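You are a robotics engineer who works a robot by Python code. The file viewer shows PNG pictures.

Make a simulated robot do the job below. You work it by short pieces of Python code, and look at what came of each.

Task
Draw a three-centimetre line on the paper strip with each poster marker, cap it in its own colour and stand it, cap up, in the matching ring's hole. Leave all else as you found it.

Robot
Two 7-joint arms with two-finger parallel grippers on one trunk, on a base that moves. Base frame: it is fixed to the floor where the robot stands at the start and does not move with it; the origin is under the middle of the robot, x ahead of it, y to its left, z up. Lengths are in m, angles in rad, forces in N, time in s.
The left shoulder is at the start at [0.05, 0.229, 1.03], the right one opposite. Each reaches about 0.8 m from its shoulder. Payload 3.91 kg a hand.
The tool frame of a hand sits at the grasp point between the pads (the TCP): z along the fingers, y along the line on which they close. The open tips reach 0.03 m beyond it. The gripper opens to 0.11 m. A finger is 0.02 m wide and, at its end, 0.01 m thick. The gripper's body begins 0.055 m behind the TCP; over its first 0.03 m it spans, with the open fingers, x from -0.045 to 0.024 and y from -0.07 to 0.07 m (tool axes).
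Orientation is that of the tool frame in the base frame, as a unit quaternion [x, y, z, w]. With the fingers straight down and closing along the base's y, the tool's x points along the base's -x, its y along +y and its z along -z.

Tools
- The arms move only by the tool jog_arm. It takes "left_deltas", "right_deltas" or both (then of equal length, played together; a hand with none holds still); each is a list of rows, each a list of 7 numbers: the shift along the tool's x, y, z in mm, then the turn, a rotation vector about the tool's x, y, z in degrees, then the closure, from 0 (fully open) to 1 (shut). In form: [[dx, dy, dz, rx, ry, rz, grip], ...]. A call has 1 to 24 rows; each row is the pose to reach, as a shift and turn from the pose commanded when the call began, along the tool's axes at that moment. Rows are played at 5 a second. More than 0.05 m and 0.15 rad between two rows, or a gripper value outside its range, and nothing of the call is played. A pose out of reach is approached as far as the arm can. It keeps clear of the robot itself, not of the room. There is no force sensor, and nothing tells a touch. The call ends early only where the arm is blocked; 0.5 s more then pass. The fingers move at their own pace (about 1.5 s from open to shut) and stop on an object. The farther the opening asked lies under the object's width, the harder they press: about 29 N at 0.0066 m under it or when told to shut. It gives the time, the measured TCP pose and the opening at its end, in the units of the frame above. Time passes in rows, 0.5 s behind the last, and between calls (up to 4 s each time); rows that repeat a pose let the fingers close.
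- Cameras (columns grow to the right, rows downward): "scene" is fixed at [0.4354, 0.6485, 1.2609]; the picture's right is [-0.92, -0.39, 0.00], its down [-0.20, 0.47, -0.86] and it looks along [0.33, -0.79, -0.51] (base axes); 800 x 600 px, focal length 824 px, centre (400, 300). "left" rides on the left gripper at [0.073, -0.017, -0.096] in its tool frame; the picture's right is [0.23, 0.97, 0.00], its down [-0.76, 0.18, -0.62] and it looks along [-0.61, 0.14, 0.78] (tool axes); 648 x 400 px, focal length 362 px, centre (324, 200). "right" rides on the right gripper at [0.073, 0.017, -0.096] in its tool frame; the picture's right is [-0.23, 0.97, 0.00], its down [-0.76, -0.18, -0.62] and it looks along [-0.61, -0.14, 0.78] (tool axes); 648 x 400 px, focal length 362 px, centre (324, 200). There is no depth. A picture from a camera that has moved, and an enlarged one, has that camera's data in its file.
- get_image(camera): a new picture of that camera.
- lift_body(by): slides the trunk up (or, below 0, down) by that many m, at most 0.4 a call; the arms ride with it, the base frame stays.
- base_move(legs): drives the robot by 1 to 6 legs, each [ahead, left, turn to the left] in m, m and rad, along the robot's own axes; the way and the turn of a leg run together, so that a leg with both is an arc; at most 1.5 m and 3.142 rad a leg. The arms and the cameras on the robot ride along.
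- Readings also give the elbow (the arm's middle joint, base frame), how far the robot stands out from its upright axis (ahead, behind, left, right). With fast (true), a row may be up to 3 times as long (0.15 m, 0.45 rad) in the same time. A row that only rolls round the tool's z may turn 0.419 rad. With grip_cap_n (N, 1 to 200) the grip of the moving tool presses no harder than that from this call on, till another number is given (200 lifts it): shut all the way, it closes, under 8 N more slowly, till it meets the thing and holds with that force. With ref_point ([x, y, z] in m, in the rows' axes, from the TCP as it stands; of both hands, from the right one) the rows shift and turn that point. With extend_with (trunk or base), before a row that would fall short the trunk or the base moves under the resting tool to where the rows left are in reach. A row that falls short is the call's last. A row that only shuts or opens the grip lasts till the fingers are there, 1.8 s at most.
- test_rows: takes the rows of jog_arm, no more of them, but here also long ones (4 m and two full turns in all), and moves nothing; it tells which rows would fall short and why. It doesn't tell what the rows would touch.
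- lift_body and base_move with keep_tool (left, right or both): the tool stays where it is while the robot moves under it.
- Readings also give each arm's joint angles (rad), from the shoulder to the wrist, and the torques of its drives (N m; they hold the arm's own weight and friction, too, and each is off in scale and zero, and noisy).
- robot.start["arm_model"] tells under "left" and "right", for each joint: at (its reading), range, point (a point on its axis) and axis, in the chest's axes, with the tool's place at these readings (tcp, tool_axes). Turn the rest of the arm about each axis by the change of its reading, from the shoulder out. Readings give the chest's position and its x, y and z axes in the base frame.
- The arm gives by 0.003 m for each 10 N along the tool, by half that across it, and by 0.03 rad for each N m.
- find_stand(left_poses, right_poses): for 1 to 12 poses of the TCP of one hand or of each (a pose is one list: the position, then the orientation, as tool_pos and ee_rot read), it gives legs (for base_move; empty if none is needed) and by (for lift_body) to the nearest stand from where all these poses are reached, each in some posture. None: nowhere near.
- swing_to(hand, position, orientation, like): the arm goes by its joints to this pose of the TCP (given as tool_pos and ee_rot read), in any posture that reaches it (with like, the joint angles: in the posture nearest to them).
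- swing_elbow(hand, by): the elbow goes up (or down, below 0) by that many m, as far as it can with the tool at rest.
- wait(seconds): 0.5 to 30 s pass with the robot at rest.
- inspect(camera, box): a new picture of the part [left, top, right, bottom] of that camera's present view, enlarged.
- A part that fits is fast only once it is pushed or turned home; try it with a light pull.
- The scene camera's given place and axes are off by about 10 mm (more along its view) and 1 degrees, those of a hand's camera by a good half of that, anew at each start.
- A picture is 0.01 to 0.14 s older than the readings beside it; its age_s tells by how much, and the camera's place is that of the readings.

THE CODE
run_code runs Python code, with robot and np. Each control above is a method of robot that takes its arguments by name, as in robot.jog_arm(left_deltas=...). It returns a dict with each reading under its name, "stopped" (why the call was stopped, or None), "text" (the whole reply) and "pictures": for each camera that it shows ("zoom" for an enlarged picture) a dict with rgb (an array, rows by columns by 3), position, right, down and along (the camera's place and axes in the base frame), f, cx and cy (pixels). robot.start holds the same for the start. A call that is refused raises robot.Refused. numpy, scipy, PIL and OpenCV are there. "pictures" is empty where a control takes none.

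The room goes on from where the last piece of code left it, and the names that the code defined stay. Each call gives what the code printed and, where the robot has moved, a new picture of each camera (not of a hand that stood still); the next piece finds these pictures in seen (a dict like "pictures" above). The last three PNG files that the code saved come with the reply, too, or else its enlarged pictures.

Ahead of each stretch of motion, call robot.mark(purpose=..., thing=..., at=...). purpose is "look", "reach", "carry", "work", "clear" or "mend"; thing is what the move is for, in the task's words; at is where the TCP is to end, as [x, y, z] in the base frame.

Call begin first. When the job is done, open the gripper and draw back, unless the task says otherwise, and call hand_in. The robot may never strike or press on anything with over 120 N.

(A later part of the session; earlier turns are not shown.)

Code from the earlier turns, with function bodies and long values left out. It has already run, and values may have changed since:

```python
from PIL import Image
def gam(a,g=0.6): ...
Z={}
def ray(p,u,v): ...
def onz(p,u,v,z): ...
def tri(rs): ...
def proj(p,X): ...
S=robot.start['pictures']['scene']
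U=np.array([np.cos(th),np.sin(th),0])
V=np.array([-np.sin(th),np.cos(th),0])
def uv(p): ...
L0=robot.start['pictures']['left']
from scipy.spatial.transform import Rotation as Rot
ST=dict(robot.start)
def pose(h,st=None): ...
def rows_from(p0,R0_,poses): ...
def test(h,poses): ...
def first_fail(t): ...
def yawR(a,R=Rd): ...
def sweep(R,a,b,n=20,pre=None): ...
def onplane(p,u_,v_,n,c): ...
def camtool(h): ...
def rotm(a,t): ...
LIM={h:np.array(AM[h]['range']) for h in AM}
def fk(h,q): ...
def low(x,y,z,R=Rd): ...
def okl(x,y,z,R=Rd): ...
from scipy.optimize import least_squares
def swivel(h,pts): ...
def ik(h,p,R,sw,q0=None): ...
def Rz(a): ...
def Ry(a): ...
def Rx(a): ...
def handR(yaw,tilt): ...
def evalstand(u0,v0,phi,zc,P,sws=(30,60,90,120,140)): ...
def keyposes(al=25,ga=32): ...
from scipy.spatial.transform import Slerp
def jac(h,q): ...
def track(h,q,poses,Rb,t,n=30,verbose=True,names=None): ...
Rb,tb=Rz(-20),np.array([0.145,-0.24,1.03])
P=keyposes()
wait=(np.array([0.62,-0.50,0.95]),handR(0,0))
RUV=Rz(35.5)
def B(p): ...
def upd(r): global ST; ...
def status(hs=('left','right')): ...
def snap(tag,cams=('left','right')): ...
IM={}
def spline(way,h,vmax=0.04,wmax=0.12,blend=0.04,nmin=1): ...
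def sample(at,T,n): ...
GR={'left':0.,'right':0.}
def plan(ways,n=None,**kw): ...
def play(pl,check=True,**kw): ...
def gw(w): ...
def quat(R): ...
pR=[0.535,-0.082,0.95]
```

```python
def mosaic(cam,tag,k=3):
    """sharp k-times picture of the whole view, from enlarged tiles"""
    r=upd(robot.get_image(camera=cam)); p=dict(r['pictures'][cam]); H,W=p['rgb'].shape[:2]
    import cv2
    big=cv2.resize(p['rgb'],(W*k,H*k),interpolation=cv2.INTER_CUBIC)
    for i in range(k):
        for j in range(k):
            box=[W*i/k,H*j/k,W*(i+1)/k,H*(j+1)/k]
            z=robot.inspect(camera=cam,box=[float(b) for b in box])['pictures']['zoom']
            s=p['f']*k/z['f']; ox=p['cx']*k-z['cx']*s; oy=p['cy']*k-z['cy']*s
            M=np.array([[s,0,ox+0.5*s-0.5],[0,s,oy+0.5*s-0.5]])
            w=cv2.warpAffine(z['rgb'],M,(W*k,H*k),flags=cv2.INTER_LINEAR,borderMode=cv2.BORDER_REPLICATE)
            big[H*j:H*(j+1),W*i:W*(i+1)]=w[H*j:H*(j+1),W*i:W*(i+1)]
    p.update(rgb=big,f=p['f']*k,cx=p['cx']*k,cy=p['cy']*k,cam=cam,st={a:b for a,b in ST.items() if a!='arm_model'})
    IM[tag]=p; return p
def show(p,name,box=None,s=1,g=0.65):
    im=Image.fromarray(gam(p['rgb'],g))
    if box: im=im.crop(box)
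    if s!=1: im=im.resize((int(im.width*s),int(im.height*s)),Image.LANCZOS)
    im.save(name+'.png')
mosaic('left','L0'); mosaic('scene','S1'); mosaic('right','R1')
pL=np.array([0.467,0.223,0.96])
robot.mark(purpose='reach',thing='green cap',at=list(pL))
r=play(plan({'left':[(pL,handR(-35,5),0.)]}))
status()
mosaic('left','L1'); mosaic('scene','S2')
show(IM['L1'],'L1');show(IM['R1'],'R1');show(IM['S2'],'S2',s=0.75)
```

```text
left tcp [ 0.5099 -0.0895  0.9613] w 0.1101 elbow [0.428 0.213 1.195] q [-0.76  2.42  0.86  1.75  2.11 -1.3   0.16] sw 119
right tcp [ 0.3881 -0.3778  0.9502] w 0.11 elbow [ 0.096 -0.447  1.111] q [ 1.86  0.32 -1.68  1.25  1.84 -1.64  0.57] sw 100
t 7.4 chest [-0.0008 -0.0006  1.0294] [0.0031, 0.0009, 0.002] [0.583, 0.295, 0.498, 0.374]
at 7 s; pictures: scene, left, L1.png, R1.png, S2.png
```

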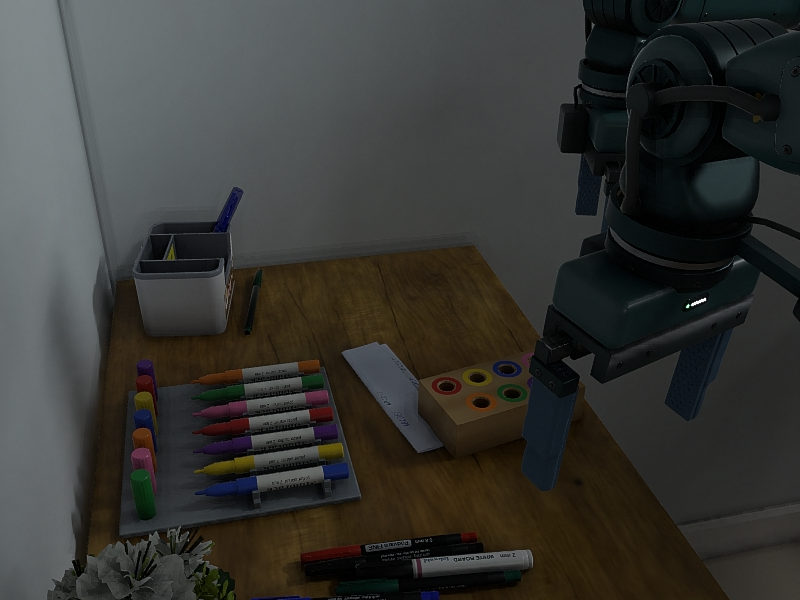

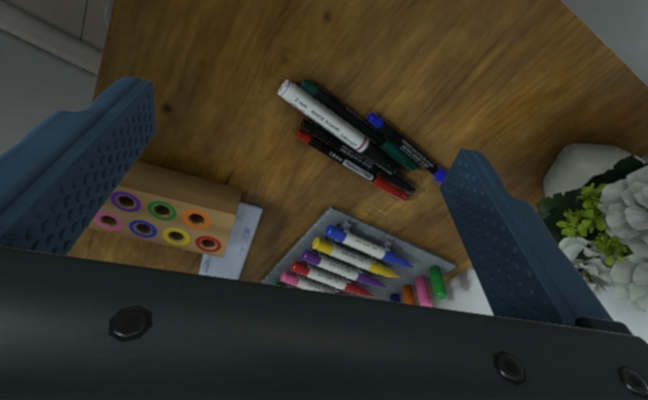

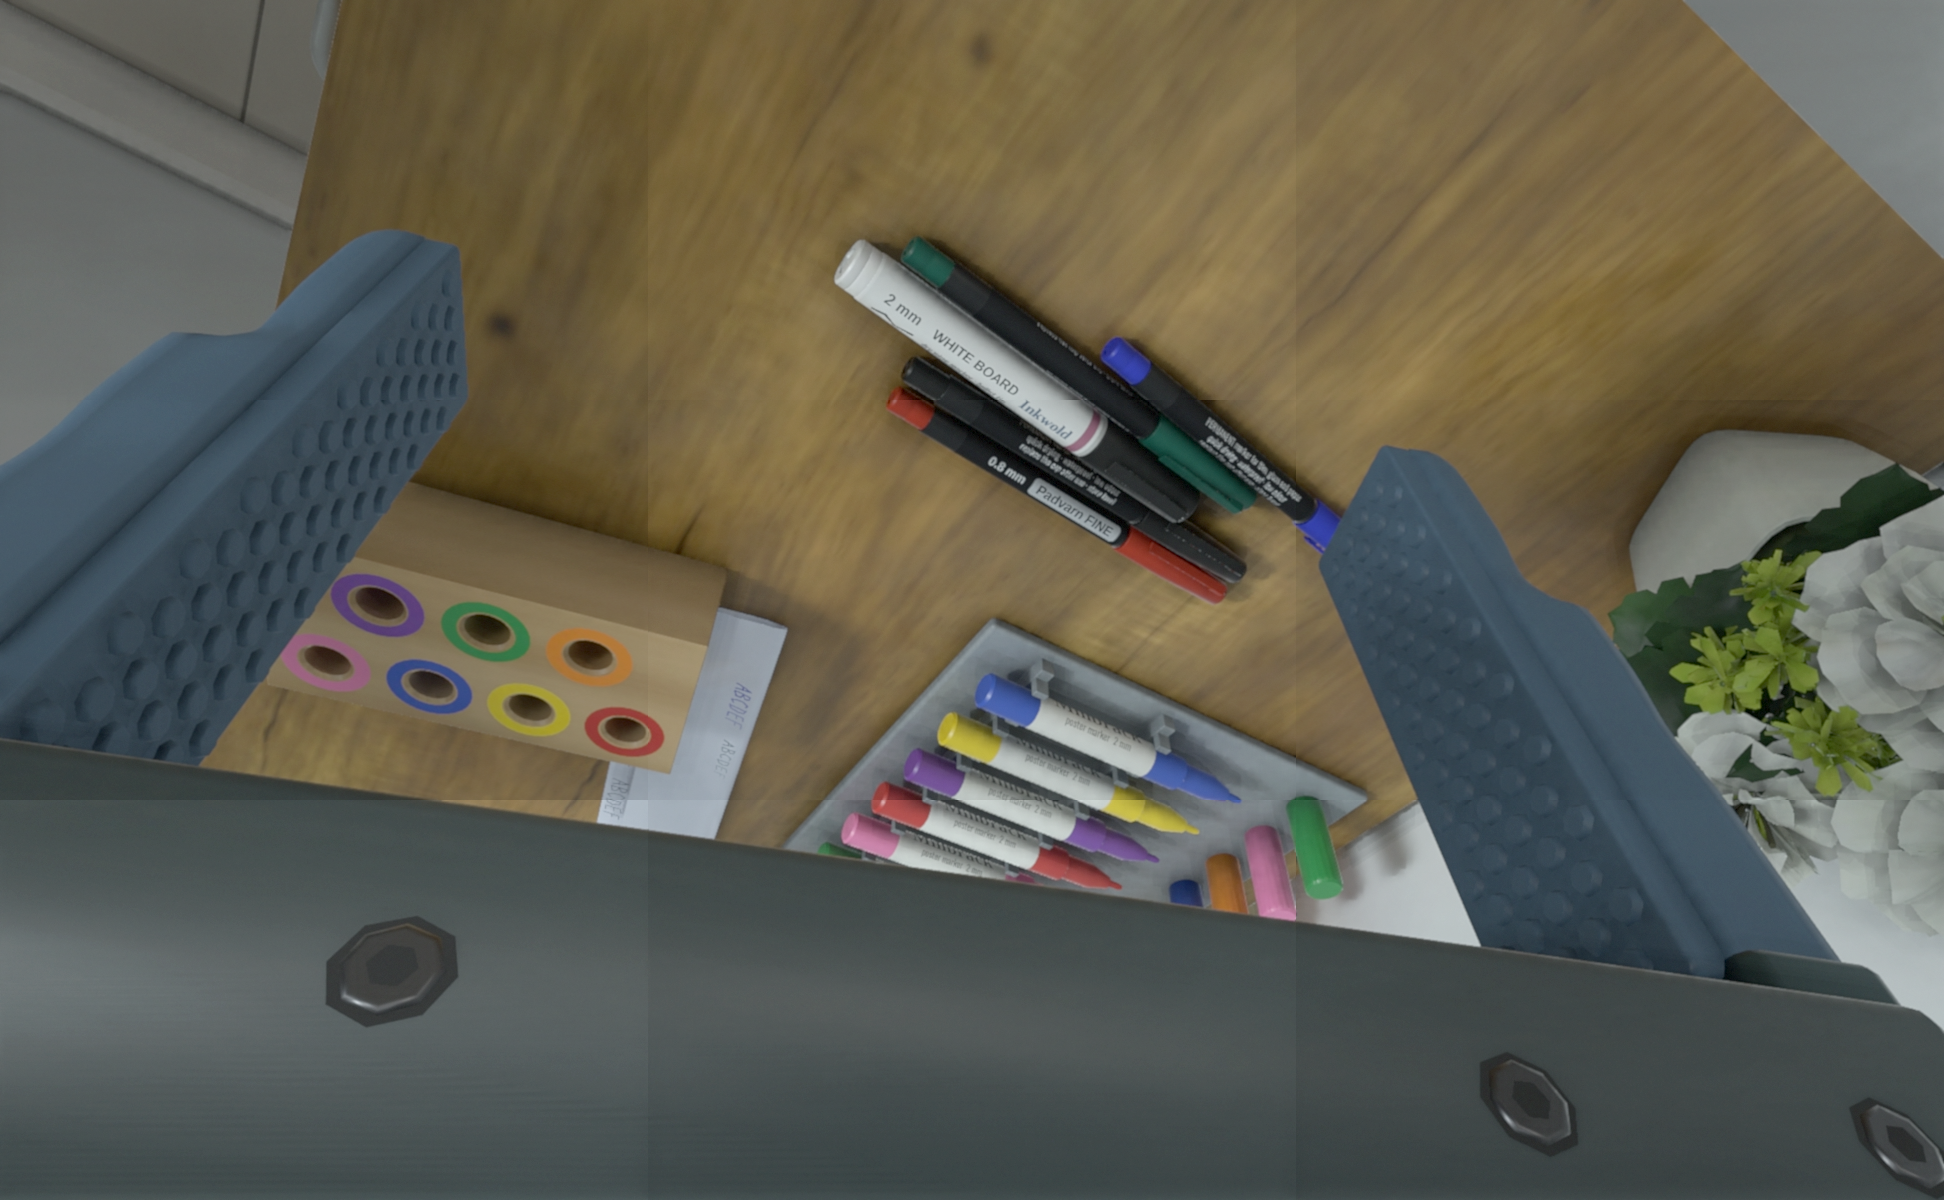

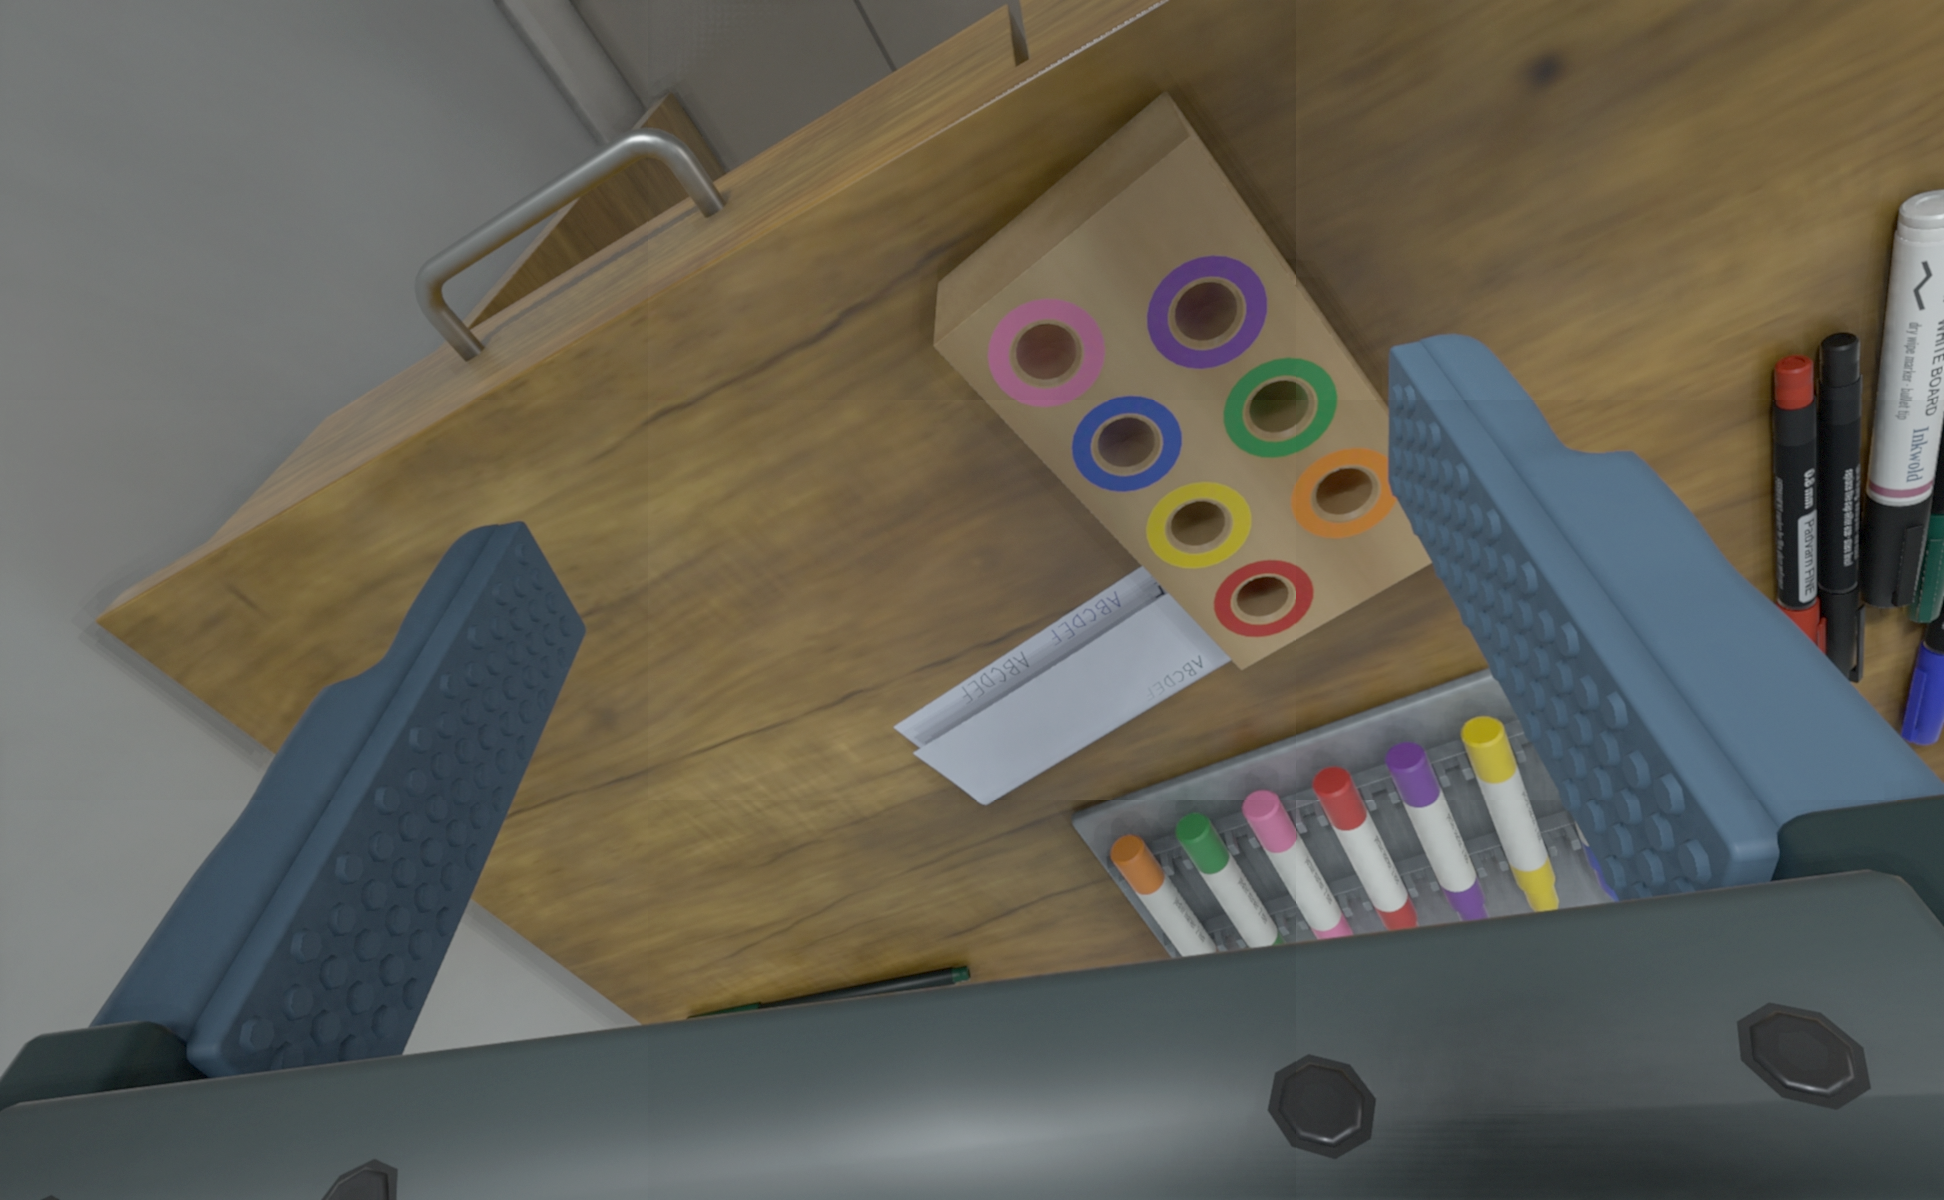

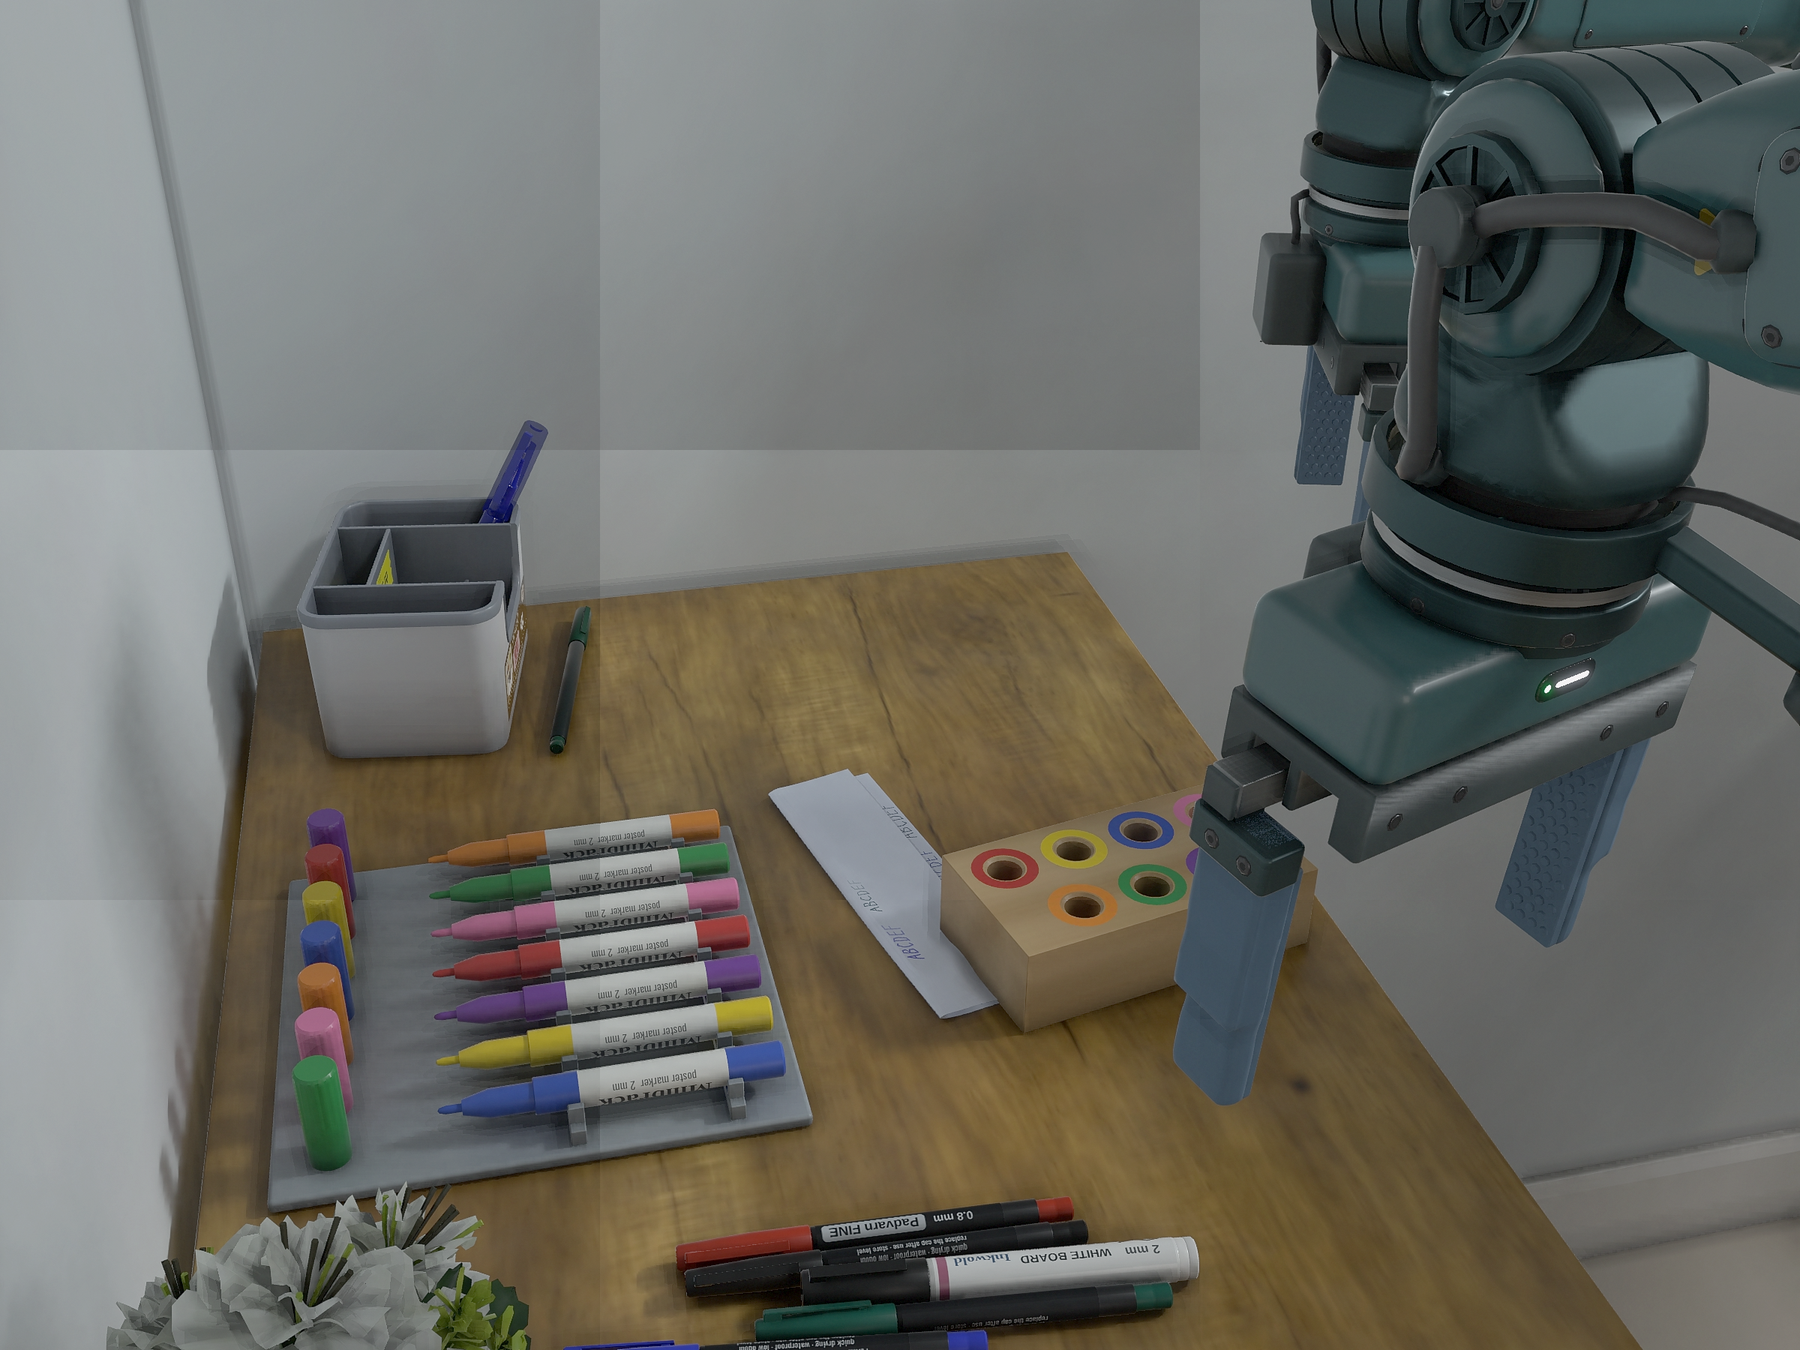

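```python
import cv2
def camM(p): return np.array([p['right'],p['down'],p['along']]).T
for t in ['0_l','L0','L1','0_r','R1']:
    p=IM[t];h=p['cam'];p0,R=pose(h,p['st'])
    pf,Rf,_,_=fk(h,p['st'][h+'_joint angles'])
    print(t,R.T@(p['position']-p0),R.T@p['along'],R.T@p['right'],'| fk',Rf.T@(p['position']-pf-np.array([0,0,1.03])),Rf.T@p['along'])
def ringfit(p,c0,rad):
    """outer edge of a colour ring round the rough centre c0 (px)"""
    n=np.array([0,0,1.]); z=0.78
    X=onz(p,*c0,z); img=cv2.GaussianBlur(p['rgb'].astype(np.float32),(0,0),0.8)
    lg=np.log(img+4); ch=lg-lg.mean(2,keepdims=True)*0.8
    for it in range(3):
        pts=[]
        for a in np.linspace(0,2*np.pi,72,endpoint=False):
            rs=np.linspace(rad-0.003,rad+0.003,61)
            P3=X+np.outer(rs,[np.cos(a),np.sin(a),0]); d=P3-p['position']
            uu=p['cx']+p['f']*(d@p['right'])/(d@p['along'])-0.5; vv=p['cy']+p['f']*(d@p['down'])/(d@p['along'])-0.5
            s=cv2.remap(ch,uu[None].astype(np.float32),vv[None].astype(np.float32),cv2.INTER_LINEAR)[0]
            g=np.linalg.norm(s[4:]-s[:-4],axis=1); k=np.argmax(g); w=np.clip(g-0.6*g[k],0,None)*(abs(np.arange(len(g))-k)<8)
            if w.sum()>0: pts.append(X[:2]+(w@rs[2:-2]/w.sum())*np.array([np.cos(a),np.sin(a)]))
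        pts=np.array(pts)
        r=least_squares(lambda x:np.linalg.norm(pts-x[:2],axis=1)-x[2],[X[0],X[1],rad],loss='cauchy',f_scale=0.0002)
        X=np.r_[r.x[:2],z];rad=r.x[2]
    return proj(p,X),rad,np.median(abs(r.fun))
for k,v in Z.items():
    v['cam']='right' if k in('r0','f') else 'scene'; v['st']=dict(robot.start); IM['z'+k]=v
OBS=[]
rings={'zb':dict(red=(345,257),yellow=(436,232),blue=(524,207),pink=(610,184),orange=(448,306),green=(540,279),purple=(629,253)),
'R1':dict(red=(1263,598),yellow=(1198,524),blue=(1127,443),pink=(1046,352),orange=(1346,492),green=(1280,407),purple=(1207,311)),
'L1':dict(red=(624,731),yellow=(529,709),blue=(429,686),pink=(326,662),orange=(589,656),green=(485,631),purple=(377,604)),
'zr0':dict(purple=(298,282))}
for t,d in rings.items():
    for n,c in d.items():
        c2,rad,e=ringfit(IM[t],c,0.0145); print(t,n,c,c2,round(rad,5),round(e,5)); OBS.append((t,'ring_'+n,c2,0.7))
```

```text
0_l [ 0.0729 -0.0182 -0.096 ] [-0.6065  0.1416  0.7824] [0.2288 0.9734 0.001 ] | fk [ 0.0723 -0.0173 -0.0954] [-0.6065  0.1423  0.7823]
L0 [ 0.0729 -0.0182 -0.096 ] [-0.6065  0.1418  0.7824] [0.2289 0.9734 0.0009] | fk [ 0.0722 -0.0177 -0.0967] [-0.607   0.1414  0.7821]
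L1 [ 0.0715 -0.0174 -0.0955] [-0.6073  0.1406  0.782 ] [0.2278 0.9738 0.0017] | fk [ 0.0723 -0.017  -0.0958] [-0.6072  0.1421  0.7817]
0_r [ 0.0732  0.017  -0.0954] [-0.605  -0.1422  0.7834] [-0.2274  0.9738  0.0012] | fk [ 0.0728  0.0175 -0.0958] [-0.6065 -0.1423  0.7823]
R1 [ 0.0724  0.0183 -0.0951] [-0.6058 -0.142   0.7828] [-0.2276  0.9738  0.0005] | fk [ 0.0722  0.0181 -0.0956] [-0.6067 -0.1421  0.7821]
zb red (345, 257) [345.5464 258.1935] 0.01428 0.00016
zb yellow (436, 232) [436.7398 232.75  ] 0.01409 0.00022
zb blue (524, 207) [524.6783 207.8826] 0.01424 0.00018
zb pink (610, 184) [610.075  183.8403] 0.01449 0.00014
zb orange (448, 306) [447.9502 306.3913] 0.01438 0.00013
zb green (540, 279) [539.8697 279.3567] 0.01412 0.00019
zb purple (629, 253) [628.8044 253.2544] 0.01435 0.00014
R1 red (1263, 598) [1263.4769  599.5594] 0.01507 2e-05
R1 yellow (1198, 524) [1198.7408  526.3717] 0.01508 2e-05
R1 blue (1127, 443) [1126.7646  445.3216] 0.01517 2e-05
R1 pink (1046, 352) [1046.3058  354.7005] 0.01542 2e-05
R1 orange (1346, 492) [1345.2877  494.4499] 0.01522 5e-05
R1 green (1280, 407) [1280.011   409.3027] 0.01502 2e-05
R1 purple (1207, 311) [1206.9233  314.1388] 0.01529 3e-05
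L1 red (624, 731) [624.5941 732.4685] 0.01493 6e-05
L1 yellow (529, 709) [529.0559 710.3275] 0.01492 9e-05
L1 blue (429, 686) [429.6483 687.4538] 0.0151 7e-05
L1 pink (326, 662) [325.6788 663.5492] 0.01566 0.0001
L1 orange (589, 656) [589.525  658.1572] 0.01515 6e-05
L1 green (485, 631) [485.9962 632.7395] 0.01488 8e-05
L1 purple (377, 604) [378.1171 606.2716] 0.0153 6e-05
zr0 purple (298, 282) [297.6857 283.8078] 0.01536 5e-05
at 7 s; pictures: none, as the robot has not moved
```

```python
def orth(M):
    u,_,vt=np.linalg.svd(M);return u@vt
NOM={}
for h,s in(('left',1),('right',-1)):
    NOM[h]=(np.array([0.0726,-0.0175*s,-0.0957]),orth(np.array([[0.2272*s,0.9738,0],[-0.7618,0.1773*s,-0.6231],[-0.6067,0.1421*s,0.7821]]).T))
NOM['scene']=(np.array(S['position']),orth(camM(S)))
def handpose(p):
    h=p['cam']; p1,R1=pose(h,p['st']); t,Rm=NOM[h]
    R2=orth(camM(p))@Rm.T; p2=p['position']-R2@t
    return (p1+p2)/2,orth(R1+2*R2)
CAL={c:np.zeros(6) for c in NOM}; DP={}
def mount(c,x=None):
    x=CAL[c] if x is None else x
    t,Rm=NOM[c]; return t+x[:3],Rm@Rot.from_rotvec(x[3:]).as_matrix()
def cal(p,x=None,dp=None):
    c=p['cam'];t,Rm=mount(c,x)
    if c!='scene':
        if 'hp' not in p: p['hp']=handpose(p)
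        p0,R=p['hp']
        if dp is not None: p0=p0+dp[:3];R=Rot.from_rotvec(dp[3:]).as_matrix()@R
        t,Rm=p0+R@t,R@Rm
    return dict(position=t,right=Rm[:,0],down=Rm[:,1],along=Rm[:,2],f=p['f'],cx=p['cx'],cy=p['cy'],rgb=p['rgb'])
k=1/0.75
man={'R1':dict(bA=(1242,669),bB=(934,345),bC=(1190,133),bC0=(1167,91),bB0=(938,283),dNR=(96,621),knot=(1545,68),p1=(986,805),p2=(914,754),p3=(894,728),tNR=(1073,821)),
'L1':dict(bA=(672,773),bB=(266,685),bD=(706,646),bD0=(726,567),knot=(501,325),p4=(787,628),tNL=(995,622),tip_blue=(1241,800),tip_yellow=(1199,832),tip_purple=(1159,860),tip_red=(1123,886),capG=(1325,887)),
'zb':dict(bA=(263,241),bB=(626,143),bC=(757,260),bD=(376,374),bC0=(744,357),bD0=(373,473),knot=(735,544)),
'zr0':dict(bC=(240,200),bC0=(211,91),bB0=(58,235)),
'zs1':dict(p1=(120,88),p2=(289,33),p3=(331,41),p4=(486,563)),
'za':dict(tNR=(630,101),tNL=(730,457),tip_blue=(277,446),tip_yellow=(275,387),tip_purple=(272,332),tip_red=(270,281)),
'zc':dict(capG=(307,411)),
'S2':dict(dNR=(1067*k,552*k))}
for t,d in man.items():
    for n,c in d.items(): OBS.append((t,n,np.array(c,float),3.0 if n in('knot','tNR','tNL','capG') else 1.5))
# fingertip corners: (image, hand, sign x, sign y, px)
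FOB=[('R1','right',1,-1,(523,522)),('R1','right',-1,-1,(586,627)),('R1','right',1,1,(1390,349)),('R1','right',-1,1,(1391,490)),
('L1','left',1,-1,(459,250)),('L1','left',-1,-1,(468,395)),('L1','left',1,1,(1385,447)),('L1','left',-1,1,(1319,565))]
SOB=[('S2','R1',-1,-1,(1295*k,481*k)),('S2','R1',1,-1,(1343*k,485*k)),('S2','L1',-1,-1,(1495*k,911*k)),('S2','L1',1,-1,(1550*k,947*k))]
PTS={};FG=np.array([0.0095,0.03])
def ba(verbose=True):
    global FG
    names=sorted({o[1] for o in OBS}); ims=sorted({o[0] for o in OBS if IM[o[0]]['cam']!='scene'}|{o[1] for o in SOB})
    names=[n for n in names if sum(o[1]==n for o in OBS)>1]
    for n in names:
        if n not in PTS: PTS[n]=tri([ray(cal(IM[o[0]]),*o[2]) for o in OBS if o[1]==n])[0]
    cs=['left','right','scene']
    x0=np.r_[np.concatenate([CAL[c] for c in cs]),FG,np.concatenate([DP.get(i,np.zeros(6)) for i in ims]),np.concatenate([PTS[n] for n in names])]
    def unpack(x):
        C={c:x[6*i:6*i+6] for i,c in enumerate(cs)};fg=x[18:20]
        D={m:x[20+6*i:26+6*i] for i,m in enumerate(ims)};o=20+6*len(ims)
        return C,fg,D,{n:x[o+3*i:o+3*i+3] for i,n in enumerate(names)}
    def res(x,lab=None):
        C,fg,D,Pn=unpack(x);r=[];cc={}
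        def cam(t):
            if t not in cc: cc[t]=cal(IM[t],C[IM[t]['cam']],D.get(t))
            return cc[t]
        for t,n,c,s in OBS:
            if n in Pn:
                e=proj(cam(t),Pn[n])-c;r.append(e/s)
                if lab is not None: lab.append((t,n,e))
        for t,h,sx,sy,c in FOB:
            tt,Rm=mount(h,C[h]);p=IM[t]
            e=proj(dict(position=tt,right=Rm[:,0],down=Rm[:,1],along=Rm[:,2],f=p['f'],cx=p['cx'],cy=p['cy']),(sx*fg[0],sy*p['st'][h+'_width']/2,fg[1]))-c;r.append(e/3)
            if lab is not None: lab.append((t,'finger',e))
        for t,th_,sx,sy,c in SOB:
            p=IM[th_];cal(p);p0,R=p['hp'];d=D[th_]
            X=p0+d[:3]+Rot.from_rotvec(d[3:]).as_matrix()@R@np.array([sx*fg[0],sy*p['st'][p['cam']+'_width']/2,fg[1]])
            e=proj(cam(t),X)-c;r.append(e/3)
            if lab is not None: lab.append((t,'sfinger',e))
        for c in cs: r.append(C[c]/(np.r_[[0.012]*3,[0.017]*3] if c=='scene' else np.r_[[0.006]*3,[0.01]*3]))
        r.append((fg-[0.0095,0.03])/[0.001,0.003])
        for d in D.values(): r.append(d/np.r_[[0.0004]*3,[0.0008]*3])
        return np.concatenate(r)
    s=least_squares(res,x0,loss='soft_l1',f_scale=2,x_scale=0.001)
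    C,fg,D,Pn=unpack(s.x);CAL.update(C);DP.update(D);PTS.update(Pn);FG=fg
    sd=np.sqrt(np.diag(np.linalg.inv(s.jac.T@s.jac)))
    if verbose:
        lab=[];res(s.x,lab)
        print('cost',s.cost,len(s.fun)-len(s.x));print([(t,n,e.round(1)) for t,n,e in lab if np.linalg.norm(e)>3.5])
        for i,c in enumerate(cs): print(c,C[c],sd[6*i:6*i+6])
        print('fg',fg,sd[18:20]);print({m:(d*1000).round(1) for m,d in D.items()})
        for n in names: print(n,RUV.T@Pn[n],end='; ')
        print('\nsd pt',sd[-3:])
ba()
```

```text
cost 20.439502332911655 77
[('R1', 'finger', array([-2.4, -4.9])), ('L1', 'finger', array([0.1, 4.8])), ('S2', 'sfinger', array([7.6, 3.4])), ('S2', 'sfinger', array([ 2.1, -3.3]))]
left [-0.0077  0.006   0.0055 -0.0011  0.0064  0.0035] [0.0005 0.0005 0.0028 0.0037 0.003  0.0021]
right [ 0.0017  0.0025  0.0048  0.0055  0.0024 -0.0067] [0.0005 0.0006 0.0028 0.0037 0.0034 0.0022]
scene [ 0.0122 -0.0162 -0.0033  0.0113  0.0157 -0.0087] [0.0023 0.0023 0.0037 0.0031 0.0033 0.0031]
fg [0.0094 0.0268] [0.0002 0.0028]
{'L1': array([-0.1, -0.1, -0.1,  0.1, -0. , -0.1]), 'R1': array([0.2, 0.1, 0.2, 0.1, 0. , 0. ]), 'zr0': array([-0.1, -0. , -0. , -0.1,  0. , -0. ])}
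bA [ 0.5578 -0.3715  0.7907]; bB [ 0.4192 -0.4021  0.7914]; bB0 [ 0.4199 -0.4023  0.7507]; bC [ 0.4029 -0.3285  0.7908]; bC0 [ 0.4033 -0.3282  0.7517]; bD [ 0.5409 -0.2992  0.7901]; bD0 [ 0.5403 -0.2977  0.7522]; capG [ 0.8126 -0.2819  0.7984]; dNR [ 0.388  -0.7183  0.7506]; knot [ 0.4425 -0.2451  0.751 ]; p1 [ 0.6137 -0.4895  0.7528]; p2 [ 0.5724 -0.4983  0.7565]; p3 [ 0.5618 -0.5011  0.7511]; p4 [ 0.5726 -0.3129  0.7528]; ring_blue [ 0.4677 -0.3714  0.7915]; ring_green [ 0.4765 -0.3327  0.7914]; ring_orange [ 0.5096 -0.3253  0.7914]; ring_pink [ 0.4345 -0.3788  0.7915]; ring_purple [ 0.4433 -0.34    0.7914]; ring_red [ 0.534  -0.3567  0.7914]; ring_yellow [ 0.5008 -0.364   0.7914]; tNL [ 0.6356 -0.2641  0.7549]; tNR [ 0.6366 -0.4628  0.7555]; tip_blue [ 0.7729 -0.2826  0.7699]; tip_purple [ 0.7734 -0.3369  0.7698]; tip_red [ 0.7736 -0.3632  0.7699]; tip_yellow [ 0.7729 -0.3093  0.7705]; 
sd pt [0.0019 0.0011 0.0034]
at 7 s; pictures: none, as the robot has not moved
```

```python
def D_(p): return RUV.T@p
cR0,cL0,cR1,cL1,cS=cal(IM['0_r']),cal(IM['0_l']),cal(IM['R1']),cal(IM['L1']),cal(IM['0_s'])
zd=0.751
print('front edge',[D_(onz(c,*px,zd)).round(3) for c,px in[(cR1,(96,621)),(cR1,(1165,2)),(cL1,(343,2)),(cL1,(280,300)),(cS,(733,599))]])
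print('left edge',[D_(onz(c,*px,zd)).round(3) for c,px in[(cL1,(1686,2)),(cL1,(1943,258)),(cL0,(27,0)),(cL0,(234,247))]])
print('back edge',[D_(onz(c,*px,zd)).round(3) for c,px in[(cal(IM['zw']),(370,161)),(cal(IM['zw']),(323,599)),(cL1,(1417,803)),(cL1,(1345,850))]])
for a,b in[((713,208),(326,256)),((471,352),(279,291)),((645,143),(309,254)),((428,285),(270,286)),((1013,2),(379.5,196)),((668,95),(284,143))]:
    x,e=tri([ray(cR1,*a),ray(cR0,*b)]);print('handle etc',D_(x).round(3),np.round(e,4))
print('panel inner',[D_(onz(cR0,*px,0)).round(3) for px in[(490,0),(535,60)]],'right wall base',[D_(onz(cR0,*px,0)).round(3) for px in[(78,0),(282,146)]],[D_(onz(cR0,*px,0.08)).round(3) for px in[(32,0),(278,168)]])
print('drawer bottom',[D_(onplane(cR0,*px,U,0.39)).round(3) for px in[(379.5,196),(615,0)]])
for vv in(-0.735,-0.75): print('room corner',D_(onplane(cal(IM['zw']),319,0,V,vv)))
print('skirting top',[D_(onz(cS,*px,0.08)).round(3) for px in[(680,525),(799,503)]])
print('plant',[D_(tri([ray(cL1,*a),ray(cS,*b)])[0]).round(3) for a,b in[((1660,610),(220,575)),((1770,850),(190,540))]])
```

```text
front edge [array([ 0.388, -0.717,  0.751]), array([ 0.385, -0.321,  0.751]), array([ 0.384, -0.178,  0.751]), array([ 0.385, -0.273,  0.751]), array([ 0.38 , -0.101,  0.751])]
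left edge [array([0.66 , 0.003, 0.751]), array([0.781, 0.003, 0.751]), array([0.538, 0.006, 0.751]), array([0.848, 0.011, 0.751])]
back edge [array([ 0.862, -0.712,  0.751]), array([ 0.86 , -0.426,  0.751]), array([ 0.861, -0.258,  0.751]), array([ 0.862, -0.302,  0.751])]
handle etc [ 0.39  -0.477  0.662] [0.0005 0.0005]
handle etc [ 0.39  -0.592  0.661] [0.0009 0.0009]
handle etc [ 0.36  -0.48   0.675] [0.0002 0.0002]
handle etc [ 0.362 -0.577  0.674] [0.0002 0.0002]
handle etc [ 0.387 -0.359  0.63 ] [0.0001 0.0001]
handle etc [ 0.407 -0.694  0.009] [0.0014 0.0014]
panel inner [array([ 0.546, -0.024,  0.   ]), array([ 0.77 , -0.023,  0.   ])] right wall base [array([-0.237, -0.723,  0.   ]), array([ 0.41 , -0.713,  0.   ])] [array([-0.29 , -0.753,  0.08 ]), array([ 0.427, -0.743,  0.08 ])]
drawer bottom [array([ 0.39 , -0.361,  0.626]), array([ 0.39 , -0.027,  0.614])]
room corner [ 0.8734 -0.735   0.8121]
room corner [ 0.8755 -0.75    0.8054]
skirting top [array([-0.086, -0.754,  0.08 ]), array([-0.354, -0.756,  0.08 ])]
plant [array([ 0.747, -0.108,  0.84 ]), array([ 0.766, -0.113,  0.889])]
at 7 s; pictures: none, as the robot has not moved
```

```python
tgt=B([0.125,-0.235,0])
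d=tgt*0.62; turn=np.radians(15.5)
leg=Rz(-7.75)@d
robot.mark(purpose='reach',thing='poster markers',at=list(B([0.53,-0.41,0.95])))
r=upd(robot.base_move(legs=[[float(leg[0]),float(leg[1]),float(turn)]]))
print(d); status()
print(ST['chest axes'])
mosaic('left','L2');mosaic('right','R2')
```

```text
[ 0.1477 -0.0736  0.    ]
left tcp [ 0.592  -0.0967  0.9618] w 0.1101 elbow [0.433 0.175 1.195] q [-0.76  2.41  0.85  1.76  2.11 -1.29  0.16] sw 119
right tcp [ 0.5511 -0.4076  0.9492] w 0.11 elbow [ 0.289 -0.551  1.111] q [ 1.86  0.32 -1.68  1.25  1.84 -1.64  0.57] sw 100
t 9.2 chest [ 0.0762 -0.1456  1.0299] [0.1487, -0.0738, 0.269] [0.583, 0.295, 0.498, 0.374]
[[0.964, 0.2658, -0.0001], [-0.2658, 0.964, 0.0001], [0.0002, -0.0001, 1.0]]
at 9 s; pictures: scene, right, left, 416_zoom.png, 417_zoom.png, 418_zoom.png
```

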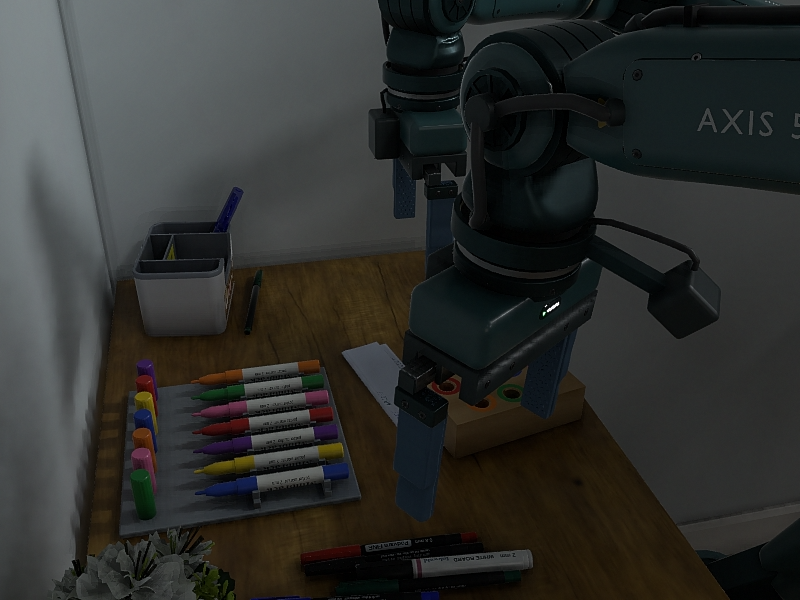

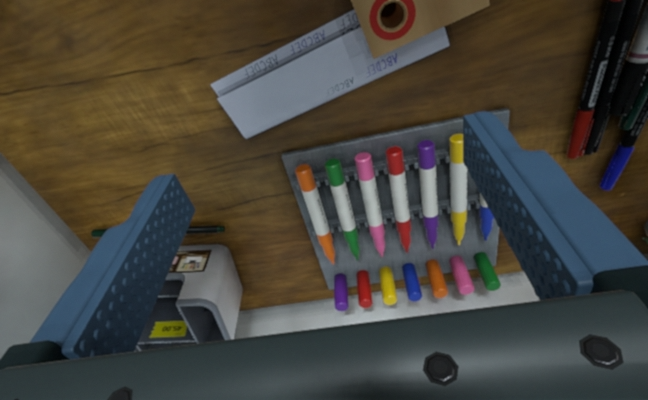

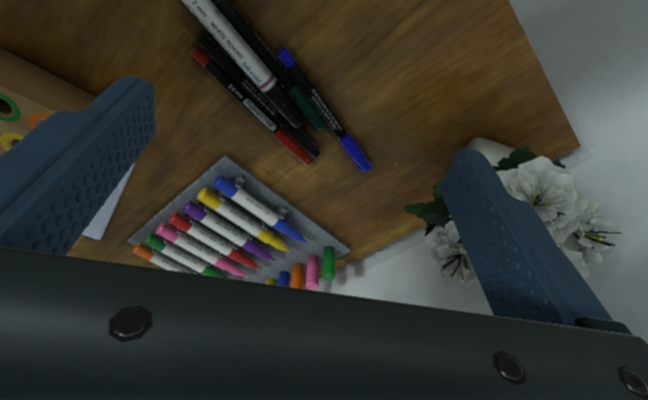

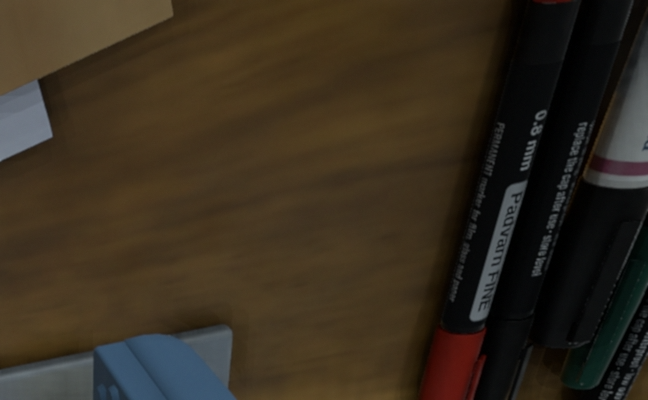

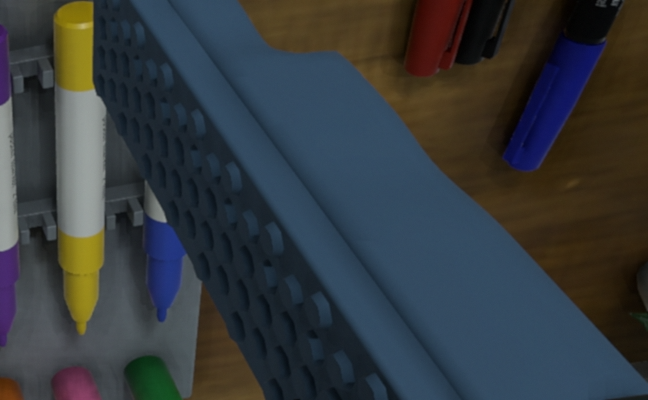

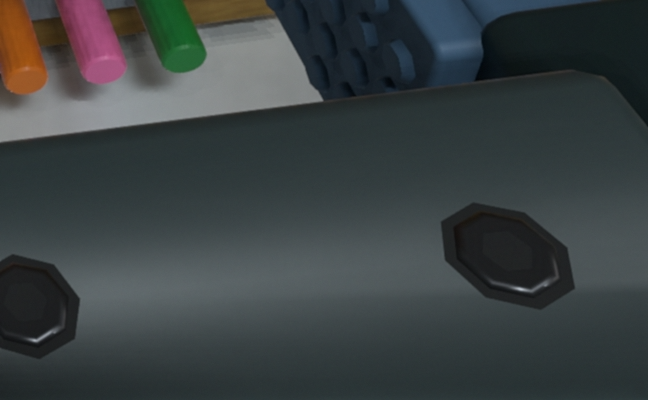

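```python
c=np.array(ST['chest position']);d=tgt-c;d[2]=0
leg=np.array(ST['chest axes'])@d
robot.mark(purpose='reach',thing='poster markers',at=list(B([0.60,-0.497,0.95])))
r=upd(robot.base_move(legs=[[float(leg[0]),float(leg[1]),0.0]]))
status()
mosaic('left','L3');mosaic('right','R3')
show(IM['R2'],'R2',box=(560,0,1600,980));show(IM['R3'],'R3',box=(700,0,1944,800));show(IM['L3'],'L3',box=(400,0,1500,900))
```

```text
left tcp [ 0.6382 -0.1864  0.9612] w 0.1101 elbow [0.483 0.088 1.196] q [-0.76  2.41  0.85  1.76  2.11 -1.29  0.16] sw 119
right tcp [ 0.597  -0.4952  0.9503] w 0.11 elbow [ 0.335 -0.638  1.115] q [ 1.86  0.32 -1.68  1.25  1.84 -1.64  0.57] sw 100
t 10.6 chest [ 0.1213 -0.2338  1.0293] [0.2384, -0.1213, 0.264] [0.583, 0.295, 0.498, 0.374]
at 11 s; pictures: scene, right, left, R2.png, R3.png, L3.png
```

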